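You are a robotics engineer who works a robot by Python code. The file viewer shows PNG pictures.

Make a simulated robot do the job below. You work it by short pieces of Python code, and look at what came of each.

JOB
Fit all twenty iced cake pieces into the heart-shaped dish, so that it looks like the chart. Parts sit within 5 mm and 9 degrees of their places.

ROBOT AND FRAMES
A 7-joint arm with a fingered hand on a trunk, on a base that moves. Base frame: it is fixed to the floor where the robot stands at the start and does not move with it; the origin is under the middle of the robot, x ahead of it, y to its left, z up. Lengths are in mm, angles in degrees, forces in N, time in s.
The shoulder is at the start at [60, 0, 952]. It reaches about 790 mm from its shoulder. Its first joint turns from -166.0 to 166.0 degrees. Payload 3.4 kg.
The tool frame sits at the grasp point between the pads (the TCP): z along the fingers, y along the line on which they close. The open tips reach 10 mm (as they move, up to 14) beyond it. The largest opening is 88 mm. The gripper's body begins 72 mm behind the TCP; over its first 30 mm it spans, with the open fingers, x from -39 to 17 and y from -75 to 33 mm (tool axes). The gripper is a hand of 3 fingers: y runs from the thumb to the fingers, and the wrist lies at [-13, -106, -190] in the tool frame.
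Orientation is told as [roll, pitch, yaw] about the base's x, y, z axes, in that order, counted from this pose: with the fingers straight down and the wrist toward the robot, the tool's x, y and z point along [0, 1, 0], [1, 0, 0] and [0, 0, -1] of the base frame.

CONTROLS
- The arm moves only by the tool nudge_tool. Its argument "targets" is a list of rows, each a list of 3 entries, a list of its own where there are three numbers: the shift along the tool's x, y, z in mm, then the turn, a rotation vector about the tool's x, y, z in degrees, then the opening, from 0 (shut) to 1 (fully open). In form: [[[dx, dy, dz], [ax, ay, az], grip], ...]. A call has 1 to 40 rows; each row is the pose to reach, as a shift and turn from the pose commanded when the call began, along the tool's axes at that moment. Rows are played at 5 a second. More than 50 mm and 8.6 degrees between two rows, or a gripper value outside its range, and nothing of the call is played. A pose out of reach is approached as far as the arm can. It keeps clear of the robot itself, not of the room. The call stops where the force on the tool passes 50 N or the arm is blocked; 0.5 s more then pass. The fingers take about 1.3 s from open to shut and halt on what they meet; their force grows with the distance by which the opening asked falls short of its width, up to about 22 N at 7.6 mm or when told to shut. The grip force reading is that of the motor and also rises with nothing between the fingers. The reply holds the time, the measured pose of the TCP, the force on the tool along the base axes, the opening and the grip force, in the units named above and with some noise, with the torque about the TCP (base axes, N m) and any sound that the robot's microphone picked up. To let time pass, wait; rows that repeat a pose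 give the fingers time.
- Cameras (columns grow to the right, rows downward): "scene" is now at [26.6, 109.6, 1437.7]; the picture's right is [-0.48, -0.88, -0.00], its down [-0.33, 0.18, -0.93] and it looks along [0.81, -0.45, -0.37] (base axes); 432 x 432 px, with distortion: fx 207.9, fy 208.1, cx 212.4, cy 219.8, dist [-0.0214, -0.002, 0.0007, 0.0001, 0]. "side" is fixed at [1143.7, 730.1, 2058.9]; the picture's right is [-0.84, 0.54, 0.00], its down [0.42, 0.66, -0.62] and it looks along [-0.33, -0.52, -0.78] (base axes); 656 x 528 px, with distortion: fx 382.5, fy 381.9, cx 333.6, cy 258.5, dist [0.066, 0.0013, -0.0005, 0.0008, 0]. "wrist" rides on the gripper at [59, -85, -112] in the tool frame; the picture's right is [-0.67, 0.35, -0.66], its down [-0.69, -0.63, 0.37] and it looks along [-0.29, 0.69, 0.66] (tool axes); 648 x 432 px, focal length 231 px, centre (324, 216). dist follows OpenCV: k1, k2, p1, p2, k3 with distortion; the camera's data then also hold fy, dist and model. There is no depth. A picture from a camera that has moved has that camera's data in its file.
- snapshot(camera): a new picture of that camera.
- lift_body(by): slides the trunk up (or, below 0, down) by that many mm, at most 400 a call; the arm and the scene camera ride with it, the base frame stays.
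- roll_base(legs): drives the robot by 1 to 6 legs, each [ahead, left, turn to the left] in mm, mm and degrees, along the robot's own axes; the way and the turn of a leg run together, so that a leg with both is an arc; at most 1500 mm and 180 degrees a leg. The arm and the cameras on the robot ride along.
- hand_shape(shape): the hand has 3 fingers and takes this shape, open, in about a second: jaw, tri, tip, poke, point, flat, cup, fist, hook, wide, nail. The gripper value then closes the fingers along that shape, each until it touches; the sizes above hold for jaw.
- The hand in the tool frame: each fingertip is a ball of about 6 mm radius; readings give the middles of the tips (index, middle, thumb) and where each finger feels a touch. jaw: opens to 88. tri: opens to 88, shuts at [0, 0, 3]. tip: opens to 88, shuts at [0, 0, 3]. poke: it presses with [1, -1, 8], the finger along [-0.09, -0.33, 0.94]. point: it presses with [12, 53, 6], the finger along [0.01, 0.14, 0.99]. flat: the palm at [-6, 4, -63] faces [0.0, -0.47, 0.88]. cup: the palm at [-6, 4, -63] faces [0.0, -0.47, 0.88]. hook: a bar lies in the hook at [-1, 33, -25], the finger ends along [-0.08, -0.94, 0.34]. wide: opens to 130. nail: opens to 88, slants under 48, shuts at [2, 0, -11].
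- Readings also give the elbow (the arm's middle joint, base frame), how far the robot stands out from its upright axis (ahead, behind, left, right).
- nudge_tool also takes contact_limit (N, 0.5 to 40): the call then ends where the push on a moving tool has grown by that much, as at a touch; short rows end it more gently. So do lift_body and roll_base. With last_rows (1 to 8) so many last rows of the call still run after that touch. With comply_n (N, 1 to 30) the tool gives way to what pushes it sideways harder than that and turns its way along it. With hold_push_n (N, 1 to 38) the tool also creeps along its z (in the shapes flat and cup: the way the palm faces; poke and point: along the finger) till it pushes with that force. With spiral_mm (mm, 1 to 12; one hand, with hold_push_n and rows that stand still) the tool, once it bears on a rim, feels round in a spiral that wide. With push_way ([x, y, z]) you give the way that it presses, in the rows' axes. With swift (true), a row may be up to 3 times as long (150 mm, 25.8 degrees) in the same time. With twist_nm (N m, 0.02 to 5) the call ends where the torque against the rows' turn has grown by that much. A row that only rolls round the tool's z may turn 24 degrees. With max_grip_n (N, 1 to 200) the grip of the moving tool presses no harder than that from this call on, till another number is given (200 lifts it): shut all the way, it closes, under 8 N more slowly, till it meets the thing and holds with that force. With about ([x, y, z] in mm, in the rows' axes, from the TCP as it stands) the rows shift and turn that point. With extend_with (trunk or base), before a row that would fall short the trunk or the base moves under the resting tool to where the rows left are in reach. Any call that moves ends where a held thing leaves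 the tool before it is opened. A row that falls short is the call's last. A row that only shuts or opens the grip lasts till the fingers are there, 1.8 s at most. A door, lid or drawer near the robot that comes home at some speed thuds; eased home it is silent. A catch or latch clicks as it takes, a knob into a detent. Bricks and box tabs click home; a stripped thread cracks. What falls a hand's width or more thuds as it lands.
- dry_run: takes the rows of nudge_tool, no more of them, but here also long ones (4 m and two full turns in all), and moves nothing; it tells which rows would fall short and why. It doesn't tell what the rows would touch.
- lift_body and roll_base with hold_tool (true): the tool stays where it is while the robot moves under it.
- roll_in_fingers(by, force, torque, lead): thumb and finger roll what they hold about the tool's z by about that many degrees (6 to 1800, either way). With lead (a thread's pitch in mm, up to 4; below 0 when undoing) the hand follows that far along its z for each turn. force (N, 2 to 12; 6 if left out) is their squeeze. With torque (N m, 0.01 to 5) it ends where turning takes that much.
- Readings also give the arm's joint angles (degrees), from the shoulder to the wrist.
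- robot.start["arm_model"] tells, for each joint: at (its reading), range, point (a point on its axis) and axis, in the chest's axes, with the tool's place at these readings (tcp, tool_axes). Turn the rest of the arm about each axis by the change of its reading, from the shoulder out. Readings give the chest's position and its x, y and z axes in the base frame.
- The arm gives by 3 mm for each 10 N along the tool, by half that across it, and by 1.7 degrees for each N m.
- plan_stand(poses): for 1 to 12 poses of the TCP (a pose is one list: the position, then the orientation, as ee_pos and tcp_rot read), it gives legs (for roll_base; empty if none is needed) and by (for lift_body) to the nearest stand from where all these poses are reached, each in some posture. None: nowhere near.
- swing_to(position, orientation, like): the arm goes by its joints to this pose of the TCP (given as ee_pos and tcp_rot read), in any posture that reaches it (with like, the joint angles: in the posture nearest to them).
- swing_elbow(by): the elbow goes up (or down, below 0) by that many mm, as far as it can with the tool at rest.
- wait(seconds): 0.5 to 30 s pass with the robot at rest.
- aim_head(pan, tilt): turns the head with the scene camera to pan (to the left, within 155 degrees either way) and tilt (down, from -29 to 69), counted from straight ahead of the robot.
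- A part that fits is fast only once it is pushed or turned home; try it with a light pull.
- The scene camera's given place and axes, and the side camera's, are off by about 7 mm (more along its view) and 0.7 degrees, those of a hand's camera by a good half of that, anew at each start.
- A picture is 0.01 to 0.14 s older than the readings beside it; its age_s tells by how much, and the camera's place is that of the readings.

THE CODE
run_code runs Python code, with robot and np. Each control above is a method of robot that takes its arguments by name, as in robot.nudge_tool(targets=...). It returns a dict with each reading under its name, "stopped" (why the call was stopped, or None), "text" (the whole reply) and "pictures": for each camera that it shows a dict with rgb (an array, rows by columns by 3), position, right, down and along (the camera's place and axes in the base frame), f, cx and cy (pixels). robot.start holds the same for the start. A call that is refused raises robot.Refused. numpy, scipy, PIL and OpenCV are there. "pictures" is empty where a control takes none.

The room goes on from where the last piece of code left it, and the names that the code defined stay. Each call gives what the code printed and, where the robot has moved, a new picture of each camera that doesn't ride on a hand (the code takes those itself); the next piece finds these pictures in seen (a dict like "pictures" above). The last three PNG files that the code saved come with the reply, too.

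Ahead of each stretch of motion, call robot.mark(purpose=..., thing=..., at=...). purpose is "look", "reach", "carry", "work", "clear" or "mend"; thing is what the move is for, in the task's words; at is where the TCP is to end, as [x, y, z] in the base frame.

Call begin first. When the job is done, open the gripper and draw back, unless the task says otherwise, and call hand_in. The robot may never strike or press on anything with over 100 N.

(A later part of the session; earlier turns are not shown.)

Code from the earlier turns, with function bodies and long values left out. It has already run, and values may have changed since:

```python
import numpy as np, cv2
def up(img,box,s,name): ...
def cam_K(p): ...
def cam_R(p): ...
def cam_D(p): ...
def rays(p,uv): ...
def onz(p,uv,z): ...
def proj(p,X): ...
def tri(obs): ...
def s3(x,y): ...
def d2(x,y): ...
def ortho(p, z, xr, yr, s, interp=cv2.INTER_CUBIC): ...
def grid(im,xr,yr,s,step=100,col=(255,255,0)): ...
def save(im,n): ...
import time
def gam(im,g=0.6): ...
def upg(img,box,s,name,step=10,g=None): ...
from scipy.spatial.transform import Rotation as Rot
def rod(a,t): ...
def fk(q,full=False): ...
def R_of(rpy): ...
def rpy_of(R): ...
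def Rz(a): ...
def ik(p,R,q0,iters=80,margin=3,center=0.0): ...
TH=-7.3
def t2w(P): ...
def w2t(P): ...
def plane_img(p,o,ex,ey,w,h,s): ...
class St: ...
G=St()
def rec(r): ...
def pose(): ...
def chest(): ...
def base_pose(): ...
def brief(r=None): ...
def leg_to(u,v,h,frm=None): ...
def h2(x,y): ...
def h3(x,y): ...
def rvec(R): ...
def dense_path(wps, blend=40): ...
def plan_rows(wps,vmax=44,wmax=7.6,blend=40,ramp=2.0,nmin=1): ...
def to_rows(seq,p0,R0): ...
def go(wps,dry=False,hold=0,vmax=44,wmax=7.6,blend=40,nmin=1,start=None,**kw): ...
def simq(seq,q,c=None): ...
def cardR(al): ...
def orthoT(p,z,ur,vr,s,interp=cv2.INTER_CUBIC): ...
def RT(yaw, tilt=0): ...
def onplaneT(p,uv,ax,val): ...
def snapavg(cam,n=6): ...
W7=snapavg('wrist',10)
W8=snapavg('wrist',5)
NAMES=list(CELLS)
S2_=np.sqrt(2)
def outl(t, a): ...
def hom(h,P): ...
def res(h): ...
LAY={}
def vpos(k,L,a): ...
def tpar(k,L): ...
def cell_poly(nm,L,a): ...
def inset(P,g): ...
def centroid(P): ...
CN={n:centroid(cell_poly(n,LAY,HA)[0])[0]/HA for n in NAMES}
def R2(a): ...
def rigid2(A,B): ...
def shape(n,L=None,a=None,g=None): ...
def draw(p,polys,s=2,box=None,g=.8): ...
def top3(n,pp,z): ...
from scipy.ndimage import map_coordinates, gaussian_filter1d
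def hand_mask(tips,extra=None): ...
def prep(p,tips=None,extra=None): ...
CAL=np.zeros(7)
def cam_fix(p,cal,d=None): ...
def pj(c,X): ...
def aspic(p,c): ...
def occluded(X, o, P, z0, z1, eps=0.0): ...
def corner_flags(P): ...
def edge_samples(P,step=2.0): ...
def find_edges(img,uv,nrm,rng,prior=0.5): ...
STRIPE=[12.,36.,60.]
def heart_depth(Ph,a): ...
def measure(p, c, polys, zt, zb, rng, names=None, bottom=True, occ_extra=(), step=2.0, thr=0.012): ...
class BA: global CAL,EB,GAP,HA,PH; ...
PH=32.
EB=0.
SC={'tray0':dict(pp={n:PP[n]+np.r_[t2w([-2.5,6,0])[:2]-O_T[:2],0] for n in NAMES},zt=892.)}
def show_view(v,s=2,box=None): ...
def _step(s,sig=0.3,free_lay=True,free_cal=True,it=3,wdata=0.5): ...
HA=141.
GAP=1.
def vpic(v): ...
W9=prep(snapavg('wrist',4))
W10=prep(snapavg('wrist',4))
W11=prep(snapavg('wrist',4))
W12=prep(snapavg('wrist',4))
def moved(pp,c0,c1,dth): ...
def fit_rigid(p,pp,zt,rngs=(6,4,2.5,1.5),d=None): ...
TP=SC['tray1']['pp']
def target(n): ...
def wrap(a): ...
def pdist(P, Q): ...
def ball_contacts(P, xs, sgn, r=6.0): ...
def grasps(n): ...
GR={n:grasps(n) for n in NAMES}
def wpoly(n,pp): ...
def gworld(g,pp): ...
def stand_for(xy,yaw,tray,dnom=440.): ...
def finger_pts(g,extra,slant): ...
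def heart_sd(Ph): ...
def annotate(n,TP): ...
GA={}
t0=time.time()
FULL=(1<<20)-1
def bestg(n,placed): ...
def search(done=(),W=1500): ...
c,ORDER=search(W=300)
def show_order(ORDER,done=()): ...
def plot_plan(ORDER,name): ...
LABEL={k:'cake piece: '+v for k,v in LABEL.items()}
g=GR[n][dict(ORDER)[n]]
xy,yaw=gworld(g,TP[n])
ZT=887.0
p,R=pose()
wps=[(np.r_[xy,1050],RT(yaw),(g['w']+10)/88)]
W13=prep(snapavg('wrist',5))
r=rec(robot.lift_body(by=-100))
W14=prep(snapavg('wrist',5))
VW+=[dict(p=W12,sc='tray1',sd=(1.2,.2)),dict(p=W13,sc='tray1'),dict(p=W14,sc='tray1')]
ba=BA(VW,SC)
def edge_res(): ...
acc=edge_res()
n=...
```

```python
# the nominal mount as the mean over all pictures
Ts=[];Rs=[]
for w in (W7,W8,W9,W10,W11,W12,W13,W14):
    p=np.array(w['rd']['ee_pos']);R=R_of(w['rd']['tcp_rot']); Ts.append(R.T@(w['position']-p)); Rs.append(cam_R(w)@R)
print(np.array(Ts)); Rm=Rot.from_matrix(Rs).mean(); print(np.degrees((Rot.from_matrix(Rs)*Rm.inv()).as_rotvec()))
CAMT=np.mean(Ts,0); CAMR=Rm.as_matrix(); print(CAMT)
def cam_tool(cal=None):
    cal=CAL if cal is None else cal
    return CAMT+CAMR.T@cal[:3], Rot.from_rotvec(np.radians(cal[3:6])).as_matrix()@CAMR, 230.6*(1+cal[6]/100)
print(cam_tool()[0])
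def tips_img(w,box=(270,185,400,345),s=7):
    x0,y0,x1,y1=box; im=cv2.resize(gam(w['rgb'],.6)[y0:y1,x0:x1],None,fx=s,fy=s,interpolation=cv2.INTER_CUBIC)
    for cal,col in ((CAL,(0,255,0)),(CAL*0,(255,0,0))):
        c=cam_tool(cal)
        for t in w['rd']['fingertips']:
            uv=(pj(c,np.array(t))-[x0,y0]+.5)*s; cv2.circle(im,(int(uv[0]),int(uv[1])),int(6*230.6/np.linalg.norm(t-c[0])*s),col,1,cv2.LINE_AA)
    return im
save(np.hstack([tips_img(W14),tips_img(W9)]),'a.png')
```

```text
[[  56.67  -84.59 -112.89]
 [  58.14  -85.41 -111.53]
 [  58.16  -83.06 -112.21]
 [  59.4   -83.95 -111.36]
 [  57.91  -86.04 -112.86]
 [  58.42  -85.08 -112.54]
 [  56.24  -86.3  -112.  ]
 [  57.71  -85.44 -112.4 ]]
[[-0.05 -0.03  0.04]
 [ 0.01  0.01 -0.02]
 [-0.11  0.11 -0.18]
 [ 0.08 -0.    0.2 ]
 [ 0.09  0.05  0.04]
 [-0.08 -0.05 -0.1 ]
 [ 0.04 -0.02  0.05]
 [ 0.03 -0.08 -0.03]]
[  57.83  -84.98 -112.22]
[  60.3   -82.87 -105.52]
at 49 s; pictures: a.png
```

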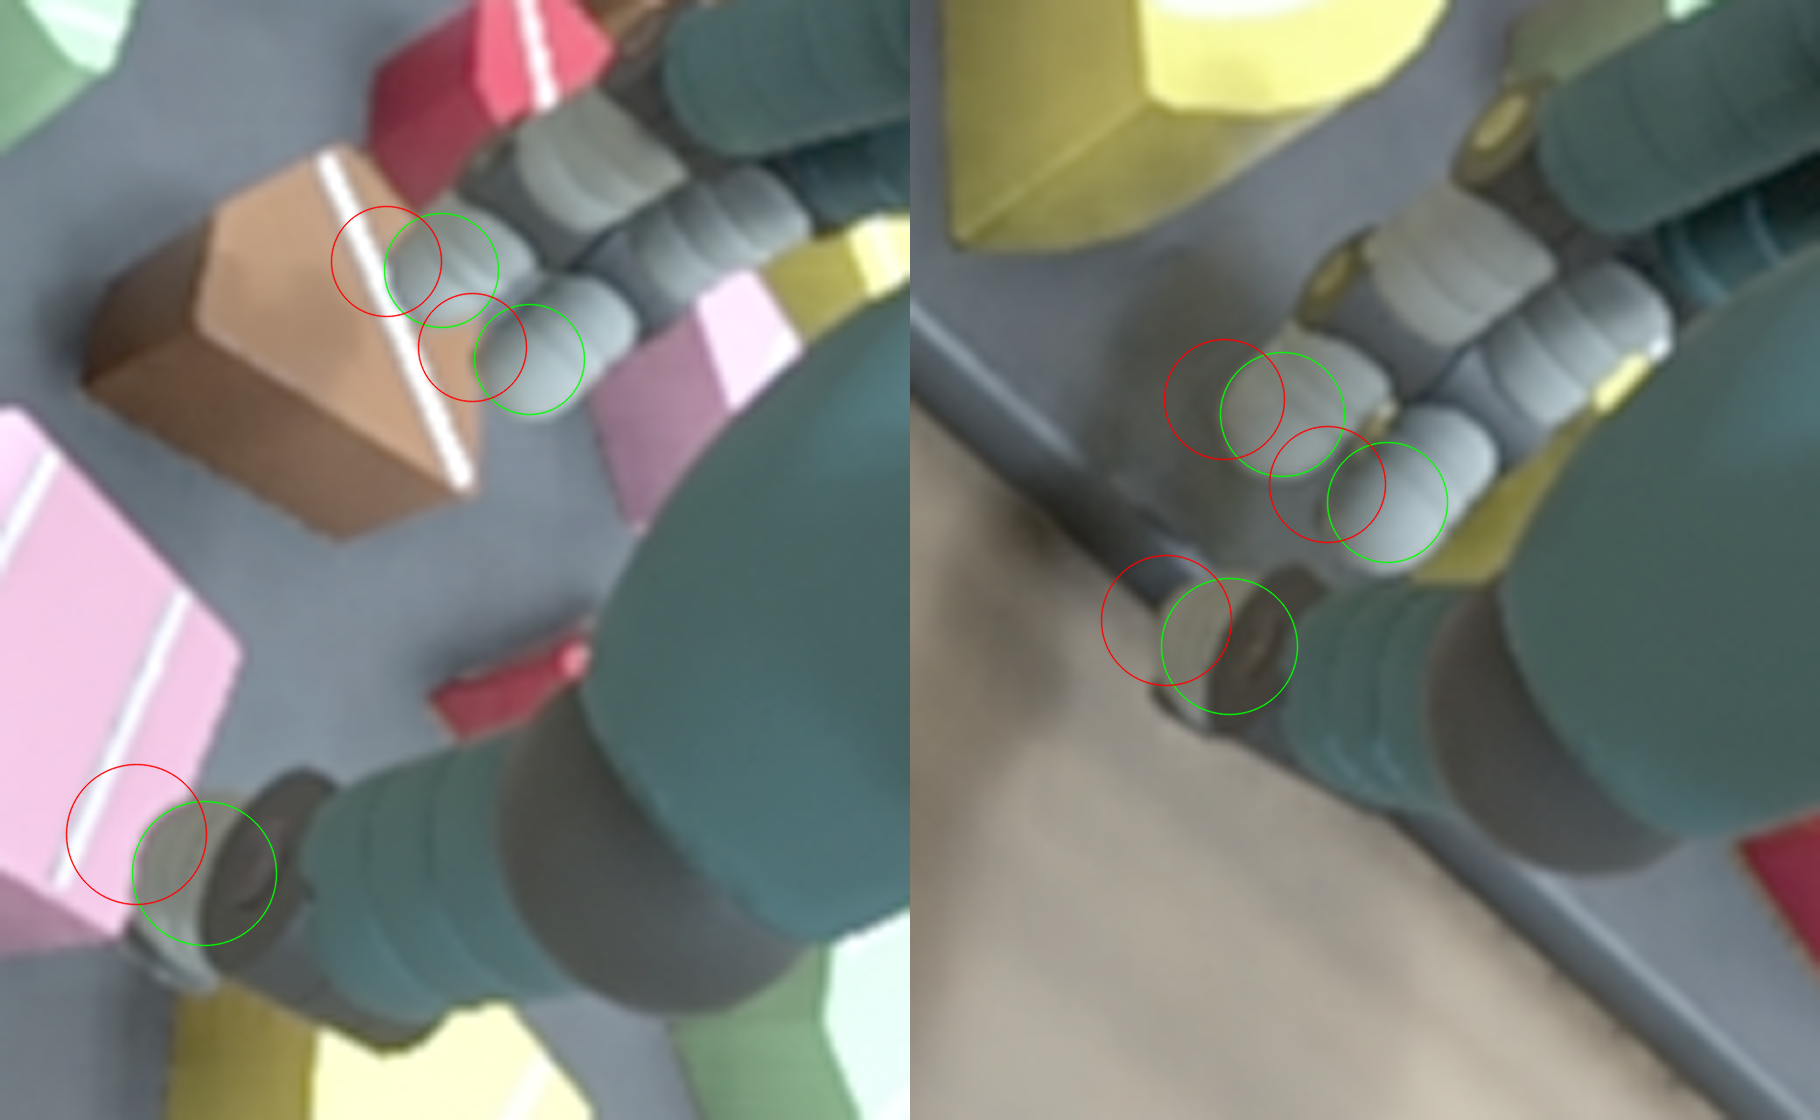

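```python
def hand_mask(tips,extra=None):
    m=np.zeros((864,1296),np.uint8)
    cv2.fillPoly(m,[np.array([(803,347),(830,332),(900,338),(960,356),(1170,450),(1200,478),(1240,433),(1296,413),(1296,864),(1107,864),(1106,792),(1028,737),(948,642),(904,566),(760,640),(715,600),(700,552),(738,481),(806,428)],np.int32)],1)
    uv=pj(cam_tool(),np.array(tips,float))*2+.5
    I=lambda x:tuple(int(round(a)) for a in x)
    cv2.line(m,(815,378),(730,408),1,62); cv2.line(m,(800,420),(750,445),1,50)
    for k,j in ((0,(722,412)),(1,(750,445))):
        j=np.array(j,float); mid=(uv[k]+j)/2+[-3,-3]; cv2.line(m,I(j),I(mid),1,50); cv2.line(m,I(mid),I(uv[k]+[8,-5]),1,46); cv2.circle(m,I(uv[k]),19,1,-1)
    t=uv[2]; kn=np.array([722,565+(t[1]-535)*0.6]); cv2.circle(m,I(kn),50,1,-1); cv2.line(m,I(kn),I(t+[42,14]),1,68); cv2.line(m,I(t+[42,14]),I(t+[8,4]),1,58); cv2.circle(m,I(t),23,1,-1); cv2.circle(m,I(t+[-8,20]),16,1,-1)
    for e in extra or []: cv2.fillPoly(m,[np.array(e,np.int32)],1)
    return cv2.resize(cv2.dilate(m,np.ones((9,9),np.uint8)),(648,432),interpolation=cv2.INTER_NEAREST)>0
def tool_of(c):
    t,Rc_,f=cam_tool(); R=c[1].T@Rc_; return c[0]-R@t,R
def lpts(P,a): return P[a['i']]+(np.roll(P,-1,0)-P)[a['i']]*a['f'][:,None]
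def locate(p,pp,zt,sd=None,rngs=(4,2.5,1.5,1.2),dsd=(1.0,.15),extra=None,occ=(),bottom=True,d0=None):
    # camera offset d (6) and each piece's shift; zt: dict; sd: dict name->(mm,deg)
    names=list(pp); SH={n:shape(n) for n in names}; x=np.zeros(6+3*len(names))
    if d0 is not None: x[:6]=d0
    pr=np.r_[np.repeat(dsd,3),np.concatenate([[sd[n][0],sd[n][0],sd[n][1]] for n in names]) if names else []]
    for rng in rngs:
        c=cam_fix(p,CAL,x[:6]); q={n:pp[n]+x[6+3*k:9+3*k] for k,n in enumerate(names)}
        polys={n:(SH[n]@R2(q[n][2]).T+q[n][:2],SH[n]) for n in names}
        m=measure(p,c,polys,zt,{n:zt[n]-PH for n in names},rng,occ_extra=occ,bottom=bottom) if names else []
        ex=extra(c,rng,polys) if extra else None
        Ls=[lpts(SH[a['n']],a) for a in m]+[np.zeros((0,2))]; L=np.vstack(Ls)
        cat=lambda f,sh=(0,):np.concatenate([f(a) for a in m]+[np.zeros(sh)])
        k=cat(lambda a:np.full(len(a['f']),names.index(a['n']))).astype(int); z=cat(lambda a:np.full(len(a['f']),zt[a['n']]-PH*(1-a['lev'])))
        uv=cat(lambda a:a['uv'],(0,2)); nr=cat(lambda a:a['nr'],(0,2)); w=cat(lambda a:a['w']); br=cat(lambda a:np.sign((a['cin']-a['cout']).sum(1)))
        B=np.array([pp[n] for n in names]).reshape(-1,3); sig=max(.3,rng/5)
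        def rs(x):
            Q=(B+x[6:].reshape(-1,3))[k]; th=np.radians(Q[:,2]); co,si=np.cos(th),np.sin(th); c=cam_fix(p,CAL,x[:6])
            r=((pj(c,np.c_[Q[:,0]+co*L[:,0]-si*L[:,1],Q[:,1]+si*L[:,0]+co*L[:,1],z])-uv)*nr).sum(1)+EB*br
            return np.r_[r,((pj(c,ex['X'])-ex['uv'])*ex['nr']).sum(1)] if ex else r
        W=np.r_[w,ex['w']] if ex else w
        for it in range(4):
            r=rs(x); J=np.stack([(rs(x+1e-3*e)-r)/1e-3 for e in np.eye(len(x))],1); ww=.25*(W/sig)**2/(1+(r/(2*sig))**2)
            H=J.T@(J*ww[:,None])+np.diag(1/pr**2); x=x-np.linalg.solve(H,J.T@(ww*r)+x/pr**2)
    r=rs(x); C=np.sqrt(np.diag(np.linalg.inv(H))); c=cam_fix(p,CAL,x[:6])
    return dict(d=x[:6],c=c,tool=tool_of(c),pp={n:pp[n]+x[6+3*j:9+3*j] for j,n in enumerate(names)},sd={n:C[6+3*j:9+3*j] for j,n in enumerate(names)},dsd=C[:6],
        cnt={n:int((k==j).sum()) for j,n in enumerate(names)},res={n:(float(np.median(np.abs(r[:len(k)][k==j]))) if (k==j).any() else None) for j,n in enumerate(names)},med=float(np.median(np.abs(r))),nex=len(W)-len(w))
for w in (W7,W8,W9,W10,W12,W13,W14): prep(w)
im=gam(W14['rgb']); im[W14['mask']]//=2; im2=gam(W12['rgb']); im2[W12['mask']]//=2
up(np.hstack([im[150:380,260:480],im2[150:380,260:480]]),(0,0,440,230),3,'a.png')
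TP=SC['tray1']['pp']; ZT=SC['tray1']['zt']
Lc=locate(W14,TP,{n:ZT for n in TP},{m:((2,4) if m=='RP2' else (.3,.5)) for m in TP})
print(Lc['d'],Lc['dsd'],Lc['med'],Lc['pp']['RP2']-TP['RP2'],w2t(Lc['tool'][0]),rpy_of(Lc['tool'][1]),w2t(pose()[0]))
```

```text
[-0.22  0.19 -0.27 -0.09  0.   -0.02] [0.26 0.28 0.24 0.04 0.05 0.05] 0.12899998784462116 [ 0.01 -0.03  0.25] [112.31 261.87 951.22] [ 0.15 -0.04  1.96] [112.94 261.87 951.3 ]
at 49 s; pictures: a.png
```

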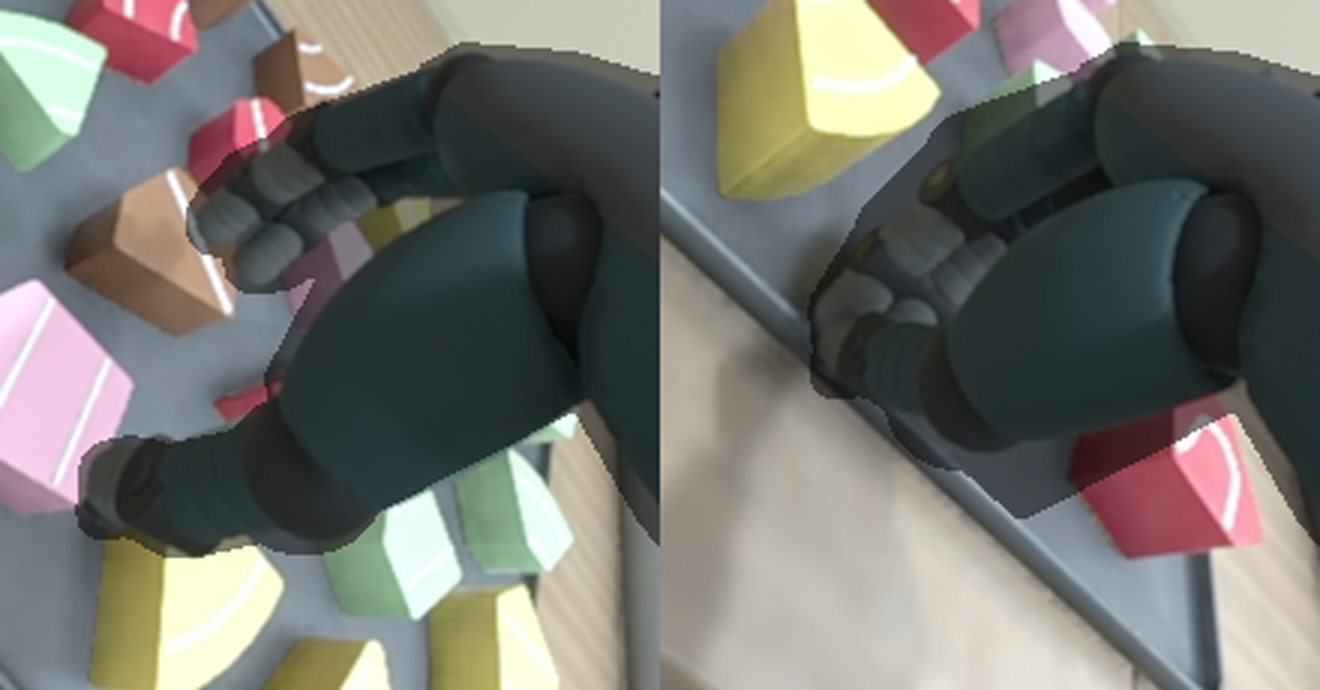

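```python
n='RP2'; g=GR[n][dict(ORDER)[n]]; pp=Lc['pp'][n]; xy,yaw=gworld(g,pp)
tips=np.array(G.last['fingertips']); print(tips,g['w'],g['tips'])
mid=(tips[:2,1].mean()+tips[2,1])/2
Rg=RT(yaw); pg=np.r_[xy,ZT-8+3]-Rg[:,1]*mid*0.5
r=go([(pg+[0,0,22],Rg,G.grip),(pg,Rg,G.grip)],vmax=22,blend=10,start=Lc['tool']); brief(); print(w2t(pg),r.get('touch'))
Wa=prep(snapavg('wrist',3))
p,R=pose()
r=go([(p,R,0.0)],max_grip_n=4) if False else rec(robot.nudge_tool(targets=[[[0,0,0],[0,0,0],0.0]],max_grip_n=4)); G.grip=0.
brief(); print(r['fingertips'],r.get('touch'))
Wb=prep(snapavg('wrist',3))
up(np.hstack([gam(Wa['rgb'],.8)[170:370,230:430],gam(Wb['rgb'],.8)[170:370,230:430]]),(0,0,400,200),3.5,'a.png')
```

```text
[[  4.6  32.7   3.4]
 [ -9.4  32.6   3.3]
 [  0.7 -33.7   2.6]] 43.98287815864258 [[  4.9   28.86]
 [ -9.1   27.12]
 [  0.   -27.99]]
t 50.8 stop None ee(T) [115.1 262.1 881.7] rot [0.1, -0.1, 2.0] F [-0.1, 0.5, 0.4] open 53.3 0.1 q [-65.4, 28.5, -33.8, 101.1, -5.8, 21.8, 35.0] chest(T) [-374.4  -18.8 1001. ] hd -0.01
[113.68 262.02 881.99] None
t 52.1 stop None ee(T) [115.  262.  881.5] rot [0.1, -0.1, 2.0] F [-0.2, 0.2, -0.4] open 39.8 4.0 q [-65.4, 28.5, -33.8, 101.1, -5.8, 21.7, 35.0] chest(T) [-374.3  -18.8 1001. ] hd -0.01
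[[6.0, 24.2, 3.2], [-10.0, 23.6, 3.3], [-0.1, -27.3, 2.2]] [[5.9, 21.1, 3.4], [-8.8, 19.5, 3.4], [-0.5, -23.5, 1.6]]
at 52 s; pictures: scene, side, a.png
```

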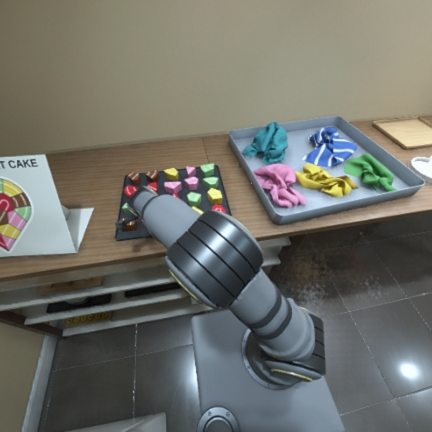

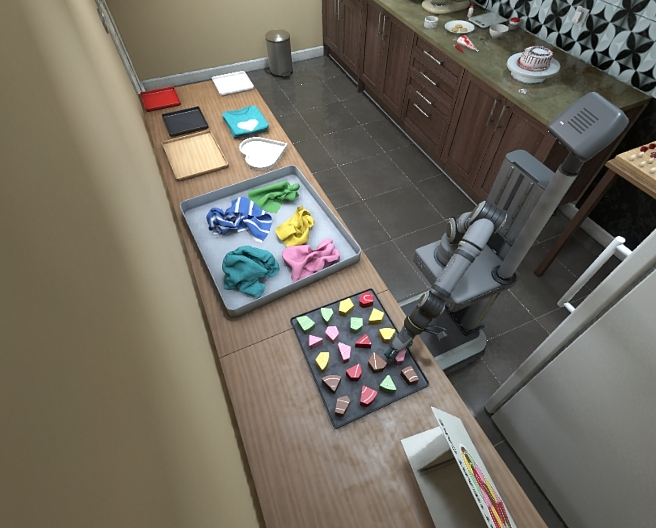

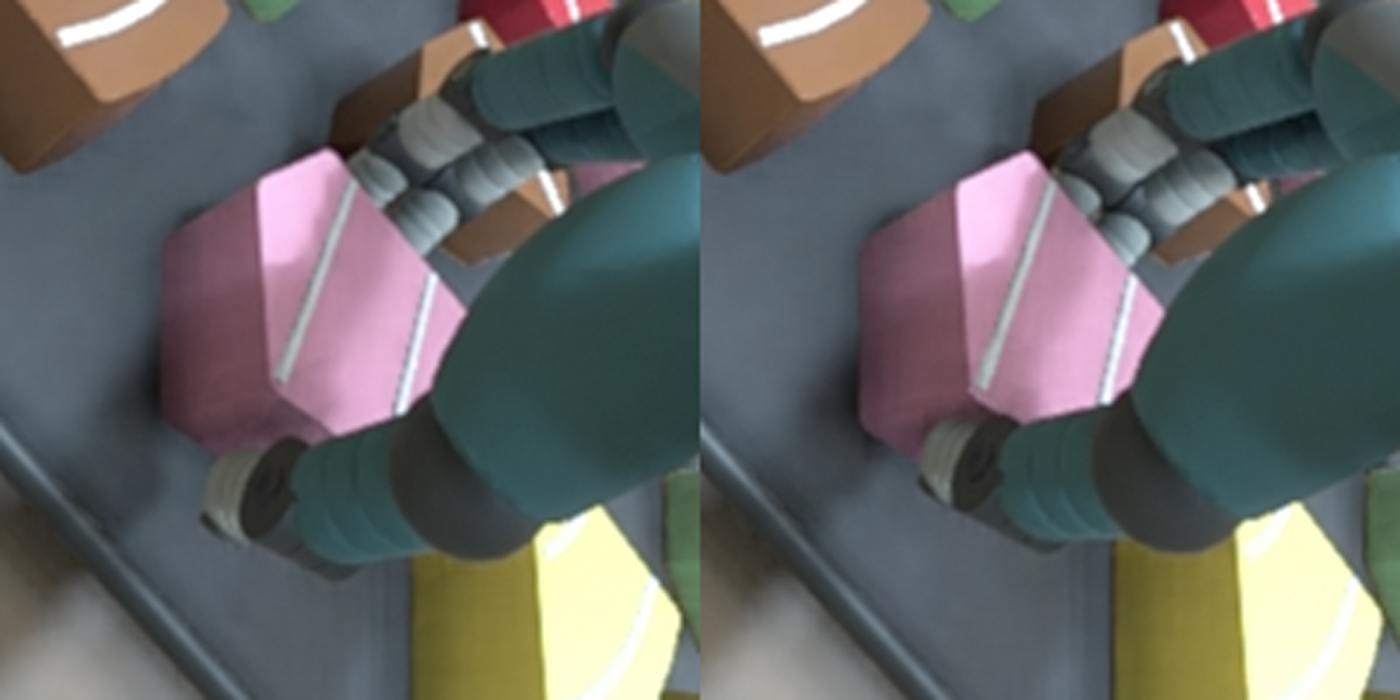

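```python
def thumb_mask(tips):
    m=np.zeros((864,1296),np.uint8)
    cv2.fillPoly(m,[np.array([(803,347),(830,332),(1296,413),(1296,864),(904,566),(760,640),(715,600),(702,552),(738,483),(806,430)],np.int32)],1)
    uv=pj(cam_tool(),np.array(tips,float))*2+.5; I=lambda x:tuple(int(round(a)) for a in x)
    t=uv[2]; kn=np.array([722,565+(t[1]-535)*0.6]); cv2.circle(m,I(kn),46,1,-1); cv2.line(m,I(kn),I(t+[42,14]),1,66); cv2.line(m,I(t+[42,14]),I(t+[8,4]),1,56); cv2.circle(m,I(t),23,1,-1); cv2.circle(m,I(t+[-8,20]),16,1,-1)
    return cv2.resize(cv2.dilate(m,np.ones((7,7),np.uint8)),(648,432),interpolation=cv2.INTER_NEAREST)>0
# piece frame: origin at the local origin on the TOP face, z up.  held pose = (t,R) piece -> tool
def held_from(pp,zt,tool): return tool[1].T@(np.r_[pp[:2],zt]-tool[0]), tool[1].T@Rz(pp[2])
def fit_held(p,n,H0,sd=(2,2,.7,1.5,1.5,4),rngs=(3.5,2.5,1.5,1.2,1.0)):
    q=dict(p); q['mask']=thumb_mask(p['rd']['fingertips']); ct=cam_tool(); S=shape(n); x=np.zeros(6); sd=np.array(sd,float)
    def Hx(x): return H0[0]+x[:3],Rot.from_rotvec(np.radians(x[3:])).as_matrix()@H0[1]
    def cm(x):
        t,R=Hx(x); return R.T@(ct[0]-t),ct[1]@R,ct[2]
    for rng in rngs:
        m=measure(q,cm(x),{n:(S,S)},{n:0.},{n:-PH},rng,step=1.2)
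        X=np.vstack([np.c_[lpts(S,a),np.full(len(a['f']),-PH*(1-a['lev']))] for a in m]); uv=np.vstack([a['uv'] for a in m]); nr=np.vstack([a['nr'] for a in m]); w=np.concatenate([a['w'] for a in m])
        br=np.concatenate([np.sign((a['cin']-a['cout']).sum(1)) for a in m]); sig=max(.3,rng/5)
        rs=lambda x:((pj(cm(x),X)-uv)*nr).sum(1)+EB*br
        for it in range(5):
            r=rs(x); J=np.stack([(rs(x+1e-3*e)-r)/1e-3 for e in np.eye(6)],1); ww=.2*(w/sig)**2/(1+(r/(2*sig))**2)
            H=J.T@(J*ww[:,None])+np.diag(1/sd**2); x=x-np.linalg.solve(H,J.T@(ww*r)+x/sd**2)
    t,R=Hx(x); up_=R[:,2]
    return dict(H=(t,R),x=x,sd=np.sqrt(np.diag(np.linalg.inv(H))),med=float(np.median(np.abs(rs(x)))),n=len(w),tilt=np.degrees(up_[:2]),uv=uv)
def held_img(p,n,Hh,box=(235,175,415,355),s=4):
    x0,y0,x1,y1=box; im=cv2.resize(gam(p['rgb'],.8)[y0:y1,x0:x1],None,fx=s,fy=s,interpolation=cv2.INTER_CUBIC); S=shape(n)
    for z,col in ((0,(0,255,255)),(-PH,(0,120,255))):
        uv=(pj(cam_tool(),np.c_[S,np.full(len(S),z)]@Hh[1].T+Hh[0])-[x0,y0]+.5)*s-.5
        cv2.polylines(im,[np.round(uv*16).astype(np.int32)],True,col,1,cv2.LINE_AA,4)
    return im
Lb=locate(Wb,TP,{m:ZT for m in TP},{m:((2,4) if m==n else (.3,.5)) for m in TP})
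print(Lb['d'],Lb['med'],Lb['pp'][n]-TP[n],w2t(Lb['tool'][0]),rpy_of(Lb['tool'][1]))
H0=held_from(Lb['pp'][n],ZT,Lb['tool']); F=fit_held(Wb,n,H0); print(H0[0],F['x'],F['sd'],F['med'],F['n'],F['tilt'])
xy1,y1=gworld(g,target(n)); st=stand_for(xy1,y1,False); print(y1,st)
p,R=pose()
robot.mark(purpose='carry',thing=LABEL[n],at=np.r_[xy1,884].round(0).tolist())
wps=[(p+[0,0,55],R,0),(np.r_[t2w([140,150,0])[:2],1010],RT(y1),0)]
print(go(wps,dry=True)['text'])
r=go(wps,blend=25); brief(); print(r['fingertips'],r.get('touch'))
Wc=prep(snapavg('wrist',3)); F2=fit_held(Wc,n,H0); print(F2['x'],F2['sd'],F2['med'],F2['n'],F2['tilt'])
save(np.hstack([held_img(Wb,n,F['H']),held_img(Wc,n,F2['H'])]),'a.png')
```

```text
[ 0.13 -0.02  0.54 -0.05 -0.02  0.04] 0.1778139372567446 [-1.   -0.21  0.29] [113.58 261.88 880.75] [ 0.13 -0.11  1.94]
[-2.93 -1.01 -6.25] [ 0.06 -0.25  0.06 -0.39  1.91 -2.16] [0.15 0.29 0.33 0.48 0.46 0.62] 0.1612598652848925 86 [-1.78 -0.24]
-50.0 (array([-318.  , -662.15]), np.float64(446.47518422858315), np.float64(-44.18006426804991), np.float64(-5.819935731950089), np.float64(-1.5616779616881105))
every row is in reach
fingertips at the last pose, as now bent (base frame): [[710.0, 268.0, 1008.0], [698.0, 261.0, 1008.0], [677.0, 310.0, 1008.0]]
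t 55.0 stop None ee(T) [ 140.7  150.3 1010.8] rot [-0.2, 0.0, -57.4] F [0.1, -0.2, -0.5] open 38.5 4.4 q [-69.0, 33.2, -53.8, 76.9, -9.5, 70.3, 75.2] chest(T) [-374.3  -18.9 1001. ] hd -0.0
[[5.4, 25.3, 4.2], [-10.0, 23.6, 3.3], [-0.3, -27.6, 2.7]] [[6.0, 21.4, 3.3], [-9.1, 19.6, 2.7], [-0.9, -23.6, 2.6]]
[-0.18 -0.44  0.97 -0.31  1.24 -1.66] [0.15 0.28 0.31 0.48 0.43 0.62] 0.16627996591496724 86 [-1.11 -0.18]
at 55 s; pictures: scene, side, a.png
```

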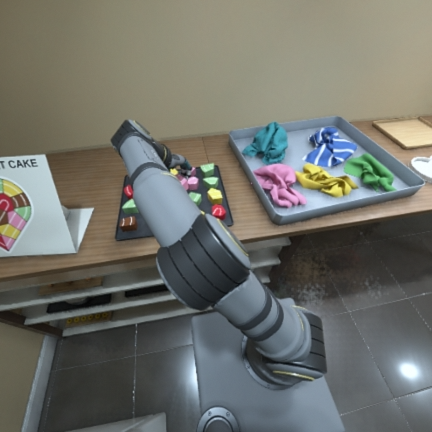

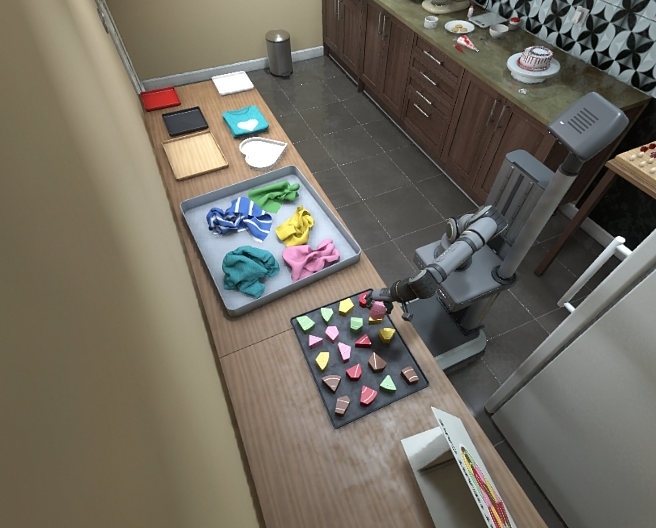

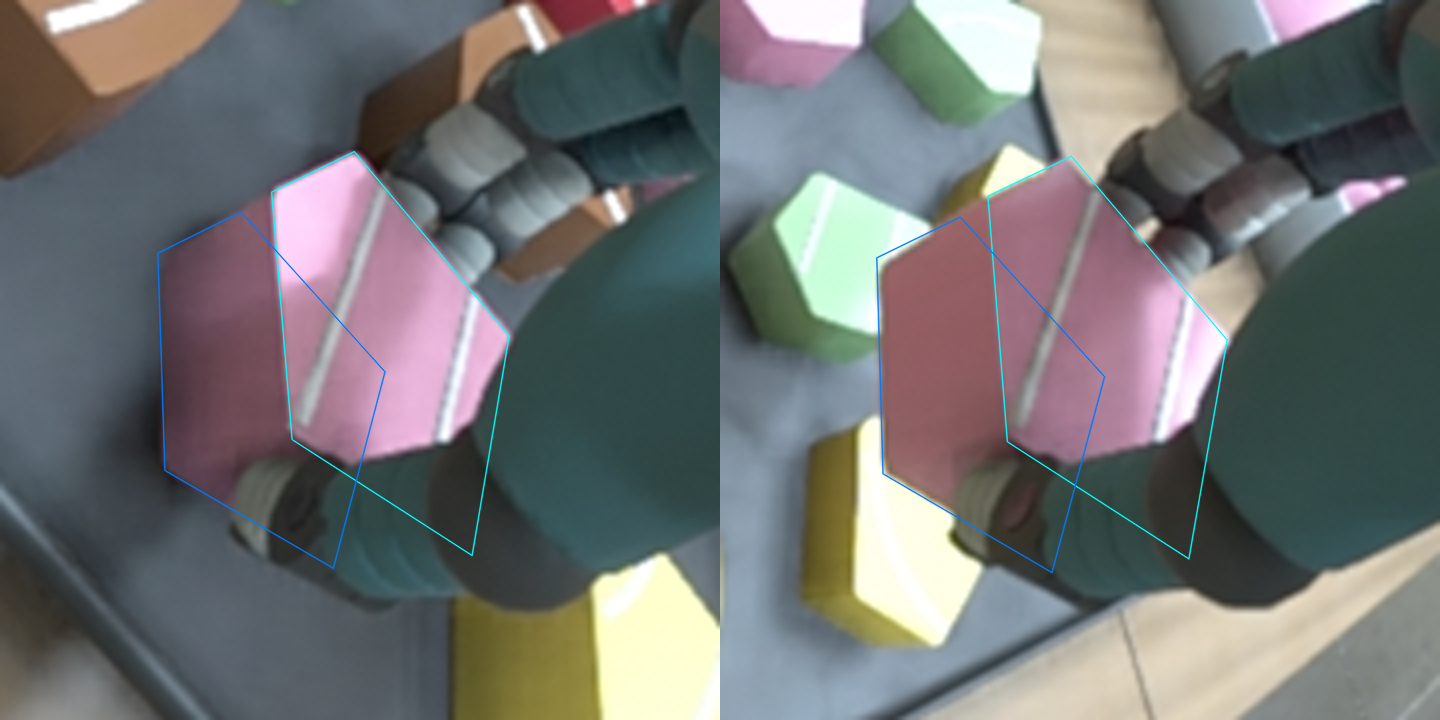

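```python
def find_ridge(img,uv,nr,rng,wid):
    offs=np.arange(-rng-4,rng+4.01,.25); tn=np.c_[-nr[:,1],nr[:,0]]; prof=0
    for a in (-0.8,0,0.8):
        Q=uv[:,None]+nr[:,None]*offs[None,:,None]+tn[:,None]*a
        prof=prof+np.stack([map_coordinates(img[...,c],[Q[...,1],Q[...,0]],order=1,mode='nearest') for c in range(3)],-1)/3
    s=prof.min(2)/np.maximum(prof.max(2),.03); g=-gaussian_filter1d(s,wid*4,axis=1,order=2,mode='nearest')*(wid*4)**2
    g2=np.where(np.abs(offs)<=rng,g,-9); j=np.clip(g2.argmax(1),1,len(offs)-2); ar=np.arange(len(j)); a,b,c=g[ar,j-1],g[ar,j],g[ar,j+1]
    return offs[j]+.125*np.clip((a-c)/np.minimum(a-2*b+c,-1e-9),-1,1),np.where((b>=a)&(b>=c),b,0)
def stripe_pts(n):
    S=shape(n); lo=S.min(0); hi=S.max(0); U,V=np.meshgrid(np.arange(lo[0],hi[0],.5),np.arange(lo[1],hi[1],.5)); Q=np.c_[U.ravel(),V.ravel()]
    Q=Q[pdist(S,Q)[0]<-4.5]; o=CN[n]*HA; d=heart_depth(Q+o,HA); out=[]
    for dk in STRIPE:
        P=Q[np.abs(d-dk)<.25]; keep=[]
        for q in P:
            if all(np.linalg.norm(q-k)>1.4 for k in keep): keep.append(q)
        if keep:
            P=np.array(keep); gx=heart_depth(P+o+[.5,0],HA)-heart_depth(P+o-[.5,0],HA); gy=heart_depth(P+o+[0,.5],HA)-heart_depth(P+o-[0,.5],HA)
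            nn=np.hypot(gx,gy); out.append(np.c_[P,gx/nn,gy/nn][nn>.9])
    return np.vstack(out) if out else np.zeros((0,4))
def cam_in_piece(H):
    ct=cam_tool(); return H[1].T@(ct[0]-H[0]),ct[1]@H[1],ct[2]
def search_feats(p,c,Fe,rng):
    X,T,Nn,kind=Fe['X'],Fe['T'],Fe['N'],Fe['kind']; uv=pj(c,X); t=pj(c,X+T)-uv; t/=np.linalg.norm(t,axis=1)[:,None]; nr=np.c_[t[:,1],-t[:,0]]
    s=((pj(c,X+Nn)-uv)*nr).sum(1); nr*=np.sign(s)[:,None]; s=np.abs(s); off=np.zeros(len(X)); w=np.zeros(len(X)); br=np.zeros(len(X))
    e=kind<3; o,g,cin,cout=find_edges(p['lin'],uv[e],nr[e],rng); off[e]=o; w[e]=np.where(g>.008,np.minimum(1,g/.04),0)*np.where(kind[e]==2,.6,1); br[e]=np.sign((cin-cout).sum(1))*np.minimum(1,g/.08)
    if (~e).any():
        o,g=find_ridge(p['lin'],uv[~e],nr[~e],rng,1.5); off[~e]=o; w[~e]=np.where(g>.015,np.minimum(1,g/.04),0)
    ui=np.clip(np.round(uv).astype(int),0,[647,431]); w[thumb_mask(p['rd']['fingertips'])[ui[:,1],ui[:,0]]]=0
    return uv,nr,s,off,w,br
def make_template(p,n,H):
    c=cam_in_piece(H); S=shape(n); i,f=edge_samples(S,1.3); E=(np.roll(S,-1,0)-S); E/=np.linalg.norm(E,axis=1)[:,None]; NN=np.c_[E[:,1],-E[:,0]]
    xy=lpts(S,dict(i=i,f=f)); v=c[0][:2]-xy; face=(v*NN[i]).sum(1)/np.linalg.norm(c[0]); z=lambda A,h:np.c_[A,np.full(len(A),h)]
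    top=((face>.1)|(face<0))&(np.min(np.abs(heart_depth(xy+CN[n]*HA,HA)[:,None]-np.array(STRIPE)),1)>3.2); bot=face>.12
    X=[z(xy[top],0.),z(xy[bot],-PH)]; T=[z(E[i][top],0),z(E[i][bot],0)]; N=[z(NN[i][top],0),z(NN[i][bot],0)]; K=[np.ones(top.sum()),np.zeros(bot.sum())]
    fc=((c[0][:2]-S)*NN).sum(1)>0
    for k in np.where(fc!=np.roll(fc,1))[0]:
        hs=np.arange(-PH+4,-3,1.5); d=S[k]-c[0][:2]; d/=np.linalg.norm(d); nn=np.array([d[1],-d[0]]); nn*=np.sign(nn@(S[k]-S.mean(0)))
        X.append(np.c_[np.tile(S[k],(len(hs),1)),hs]); T.append(np.tile([0,0,1.],(len(hs),1))); N.append(np.tile(np.r_[nn,0],(len(hs),1))); K.append(np.full(len(hs),2))
    sp=stripe_pts(n); X.append(z(sp[:,:2],.6)); N.append(z(sp[:,2:],0)); T.append(z(np.c_[-sp[:,3],sp[:,2]],0)); K.append(np.full(len(sp),3))
    Fe=dict(X=np.vstack(X),T=np.vstack(T),N=np.vstack(N),kind=np.concatenate(K),n=n)
    uv,nr,s,off,w,br=search_feats(p,c,Fe,1.6); u2,_,_,off2,w2,_=search_feats(p,c,Fe,4.5); wide=Fe['kind']>=2
    off=np.where(wide,off2,off); w=np.where(wide,w2,w); mm=(off-EB*br)/s
    # smooth the offsets along each line and drop outliers
    D=np.linalg.norm(Fe['X'][:,None]-Fe['X'][None],axis=2); same=(D<7)&(Fe['kind'][:,None]==Fe['kind'][None])&(Fe['N']@Fe['N'].T>.9)&(w>0)[None]
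    sm=np.array([np.median(mm[r]) if r.sum()>=3 else np.nan for r in same]); ok=~np.isnan(sm); ok[ok]&=((np.abs(mm-sm)*s<.6)|(w==0))[ok]
    hid=(w==0)&np.isnan(sm)&(Fe['kind']<2); sm[hid]=0; ok|=hid
    Fe['X']=Fe['X']+Fe['N']*np.nan_to_num(sm)[:,None]; Fe['w0']=np.where(hid,.5,1.); Fe['sm']=sm
    return {k:(v[ok] if isinstance(v,np.ndarray) else v) for k,v in Fe.items()}
def track(p,Fe,H0,sd=(2,2,1.0,1.0,1.0,4),rngs=(4,3,2,1.5,1.2)):
    x=np.zeros(6); sd=np.array(sd,float)
    Hx=lambda x:(H0[0]+x[:3],Rot.from_rotvec(np.radians(x[3:])).as_matrix()@H0[1])
    for rng in rngs:
        uv,nr,s,off,w,br=search_feats(p,cam_in_piece(Hx(x)),Fe,rng); tg=uv+nr*off[:,None]; sig=max(.3,rng/5); w=w*Fe['w0']
        rs=lambda x:((pj(cam_in_piece(Hx(x)),Fe['X'])-tg)*nr).sum(1)+EB*br
        for it in range(5):
            r=rs(x); J=np.stack([(rs(x+1e-3*e)-r)/1e-3 for e in np.eye(6)],1); ww=.2*(w/sig)**2/(1+(r/(2*sig))**2)
            H=J.T@(J*ww[:,None])+np.diag(1/sd**2); x=x-np.linalg.solve(H,J.T@(ww*r)+x/sd**2)
    Hh=Hx(x); r=rs(x)
    return dict(H=Hh,x=x,sd=np.sqrt(np.diag(np.linalg.inv(H))),med=round(float(np.median(np.abs(r[w>0]))),2),n=[int(((w>0)&(Fe['kind']==k)&(np.abs(r)<.7)).sum()) for k in range(4)],tilt=np.degrees(Hh[1][:2,2]))
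def feat_img(p,Fe,Hh,**k):
    box=(235,175,415,355); s=4; im=cv2.resize(gam(p['rgb'],.8)[box[1]:box[3],box[0]:box[2]],None,fx=s,fy=s,interpolation=cv2.INTER_CUBIC)
    for uv in (pj(cam_in_piece(Hh),Fe['X'])-box[:2]+.5)*s-.5: cv2.circle(im,(int(uv[0]*16),int(uv[1]*16)),20,(0,255,255),-1,cv2.LINE_AA,4)
    return im
La=locate(Wa,TP,{m:ZT for m in TP},{m:(.2,.3) for m in TP}); print(La['pp'][n]-TP[n],La['d'])
Ha=held_from(La['pp'][n],ZT,La['tool']); Fe=make_template(Wa,n,Ha); print([np.round(np.nanmean(Fe['sm'][Fe['kind']==k]),2) for k in range(4)])
ims=[]
for w in (Wa,Wb,Wc):
    F=track(w,Fe,Ha); print(F['x'],F['sd'],F['med'],F['n'],F['tilt']); ims.append(feat_img(w,Fe,F['H']))
save(np.hstack([ims[0],ims[2]]),'a.png')
```

```text
[-0.03  0.   -0.  ] [ 0.13  0.01  0.5  -0.03 -0.    0.04]
[np.float64(0.21), np.float64(-0.12), np.float64(-0.5), np.float64(0.42)]
[ 0.01 -0.02 -0.02 -0.03 -0.01 -0.02] [0.13 0.19 0.24 0.29 0.28 0.4 ] 0.06 [27, 53, 16, 43] [0.11 0.12]
[ 0.03 -1.09 -0.56  0.04  0.35 -0.82] [0.13 0.22 0.24 0.42 0.33 0.46] 0.08 [27, 45, 16, 40] [-0.25  0.19]
[-0.15 -0.95  0.62  0.42 -0.44 -0.81] [0.13 0.2  0.24 0.38 0.3  0.43] 0.19 [29, 45, 11, 42] [0.54 0.55]
at 55 s; pictures: a.png
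```

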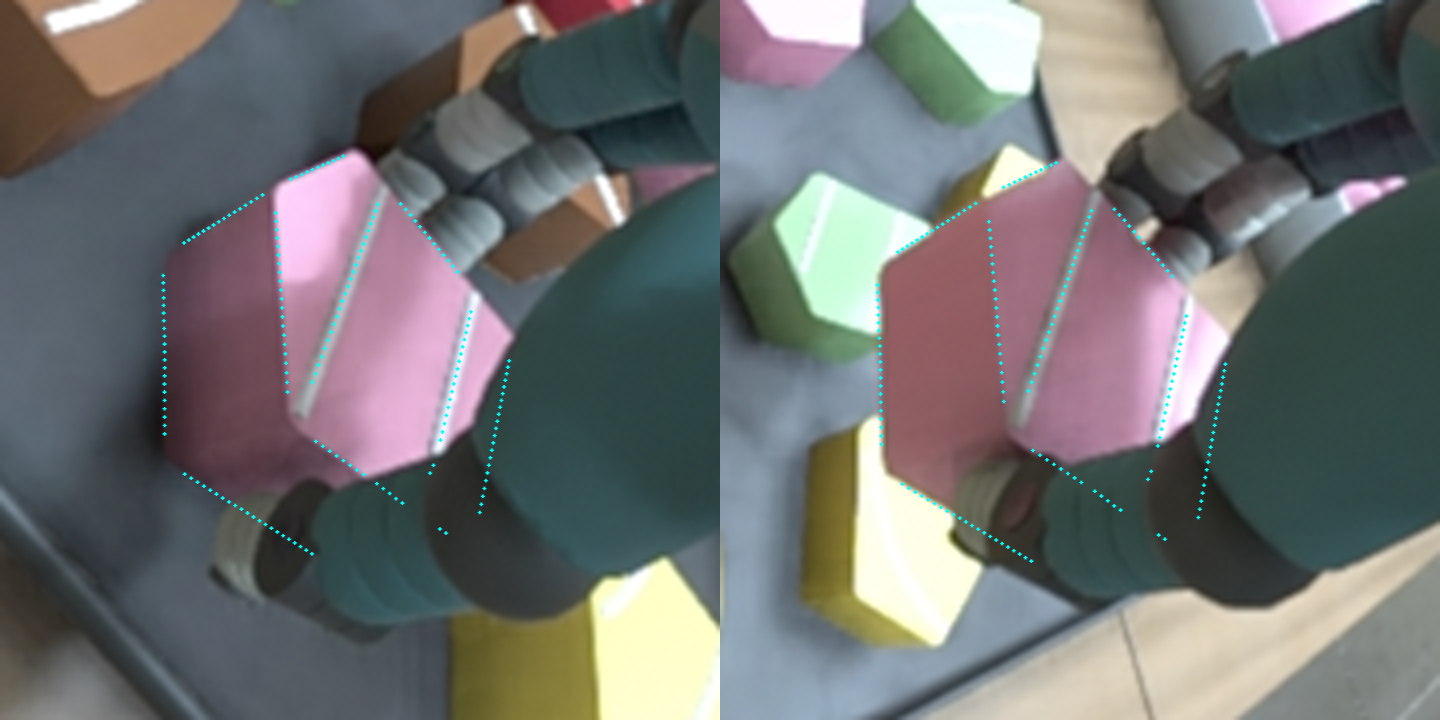

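```python
Wc_=Wc; Wa0,Wb0=Wa,Wb
r=rec(robot.roll_base(legs=[leg_to(-320,-750,0)])); brief()
V1=prep(snapavg('wrist',5))
wps=[(np.r_[t2w([150,-950,0])[:2],1000],RT(y1),0),(np.r_[xy1,950],RT(y1),0)]
print(go(wps,dry=True)['text'])
r=go(wps); brief()
V2=prep(snapavg('wrist',6))
for w in (V1,V2):
    F=track(w,Fe,Ha); print(F['x'],F['med'],F['n'],F['tilt'])
up(V1['rgb'],(0,0,648,432),2,'a.png'); up(V2['rgb'],(0,0,648,432),2,'b.png')
```

```text
t 59.0 stop None ee(T) [ 194.  -573.4 1010. ] rot [-0.2, 0.0, -57.4] F [0.0, 0.6, -0.4] open 38.5 4.0 q [-69.0, 33.2, -53.8, 76.9, -9.5, 70.3, 75.1] chest(T) [-320.7 -742.  1002.2] hd -0.09
every row is in reach
fingertips at the last pose, as now bent (base frame): [[559.0, -919.0, 946.0], [547.0, -925.0, 947.0], [526.0, -877.0, 948.0]]
t 62.5 stop None ee(T) [  142.  -1047.3   948.8] rot [-0.2, 0.0, -57.4] F [0.4, 0.0, -1.3] open 38.3 4.0 q [-4.7, 22.0, -47.9, 99.7, 15.6, 29.2, 2.9] chest(T) [-323.2 -742.2 1001.4] hd -0.09
[ 0.33 -1.46 -0.2   0.32 -0.03 -0.63] 0.12 [29, 45, 16, 41] [0.13 0.46]
[ 0.66 -1.04 -0.06  0.76  0.03 -0.93] 0.1 [29, 46, 4, 42] [0.07 0.9 ]
at 62 s; pictures: scene, side, a.png, b.png
```

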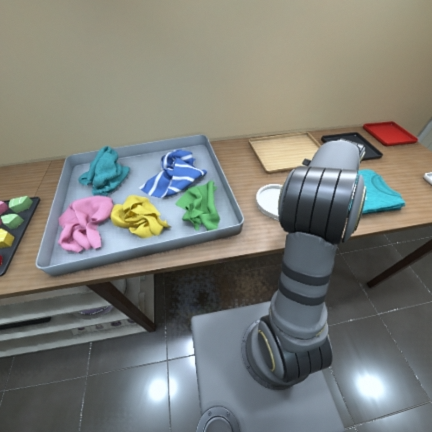

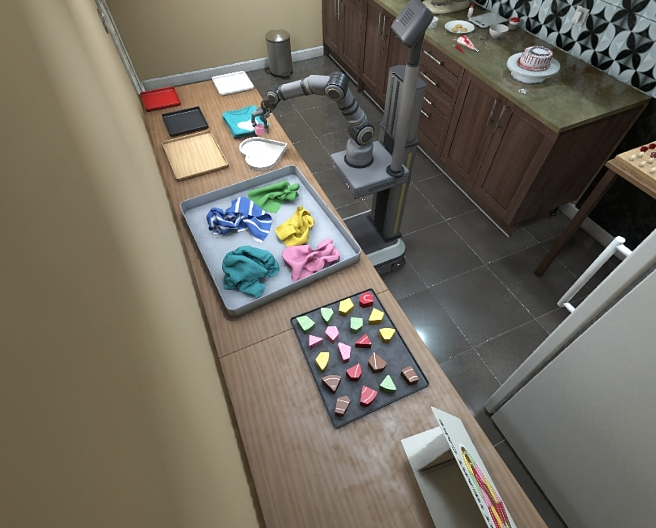

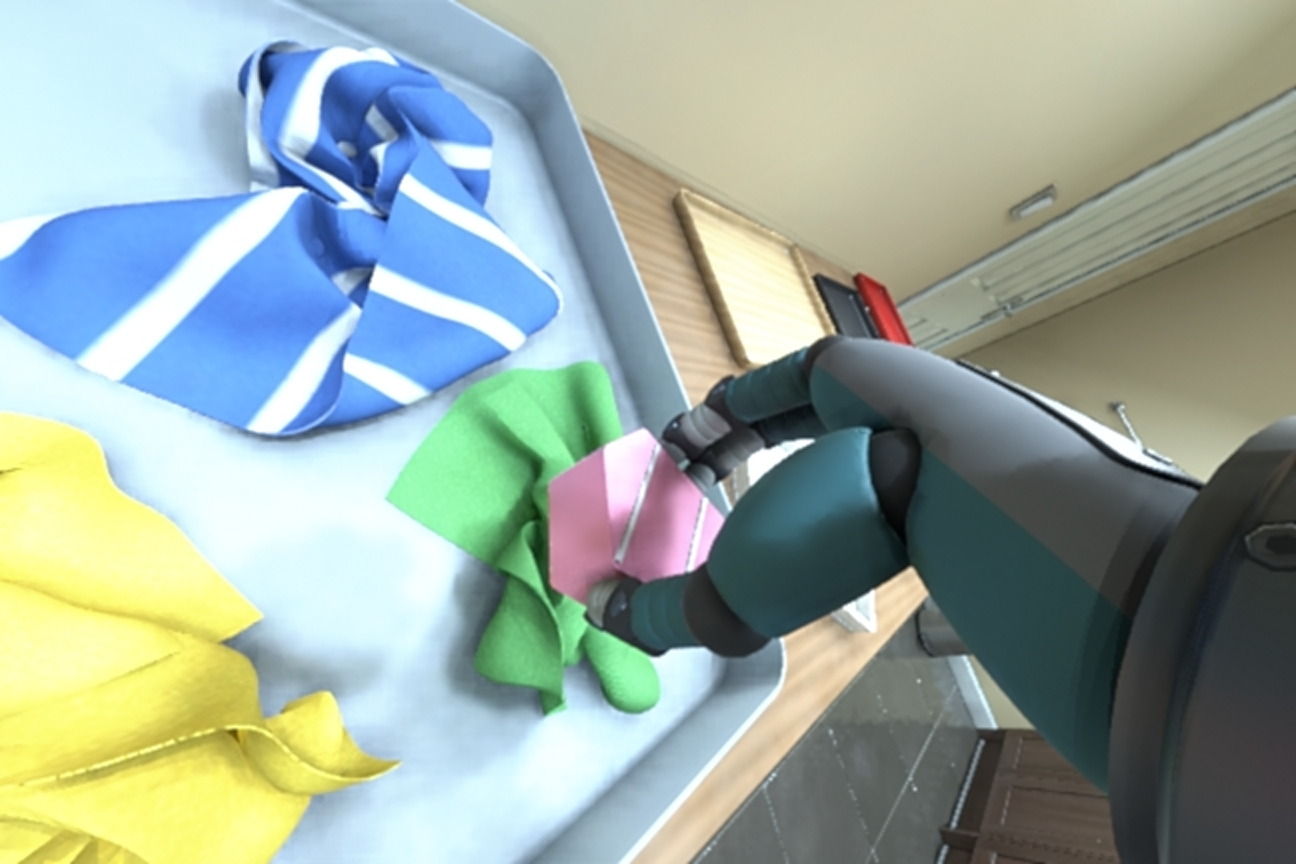

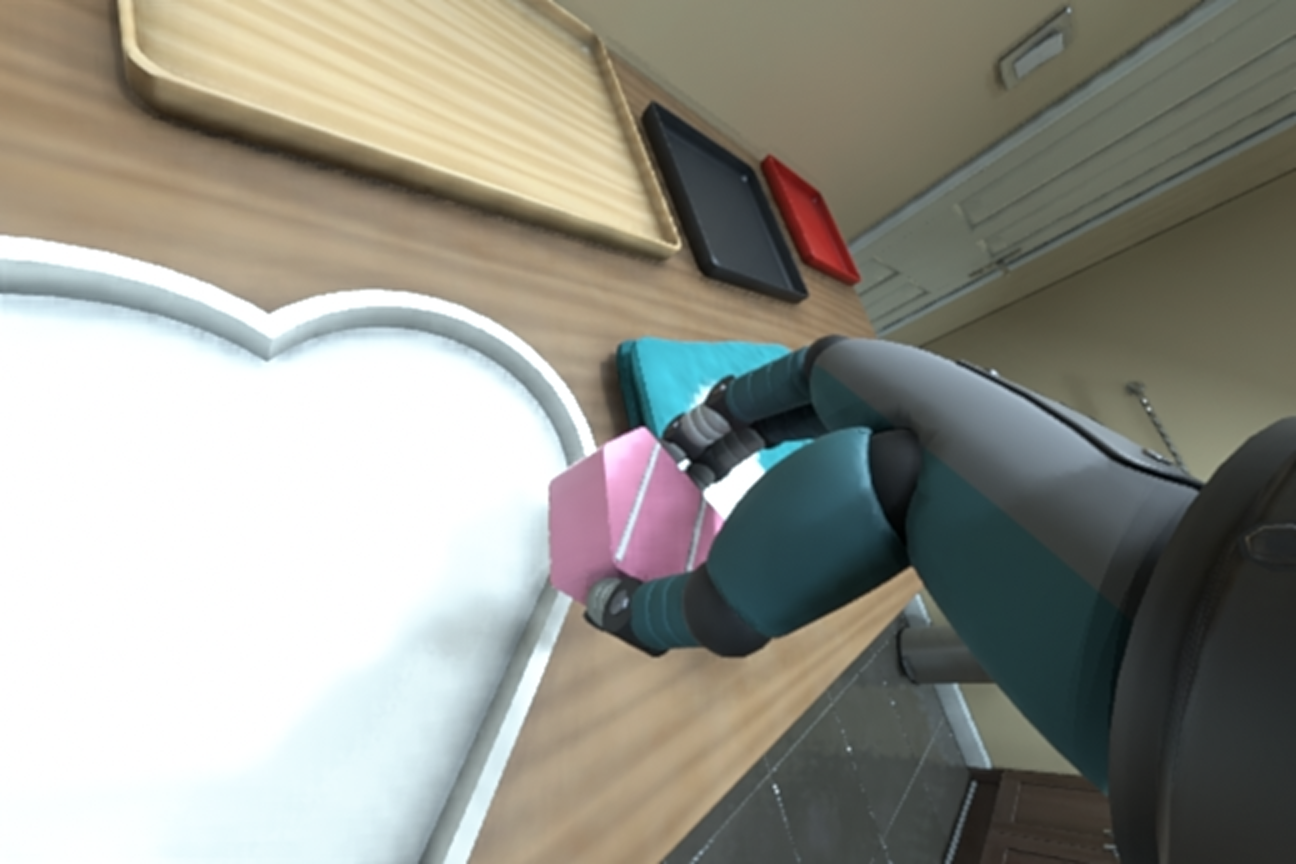

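```python
q=aspic(V2,cam_fix(V2,CAL))
upg(V2['rgb'],(60,110,330,432),4,'a.png',g=2.0)
ur=(20,300);vr=(-1150,-850)
save(np.hstack([grid(gam(orthoT(q,z,ur,vr,2.4),2.0),ur,vr,2.4,20,(255,0,0)) for z in (856,872)]),'b.png')
```

```text
at 62 s; pictures: a.png, b.png
```

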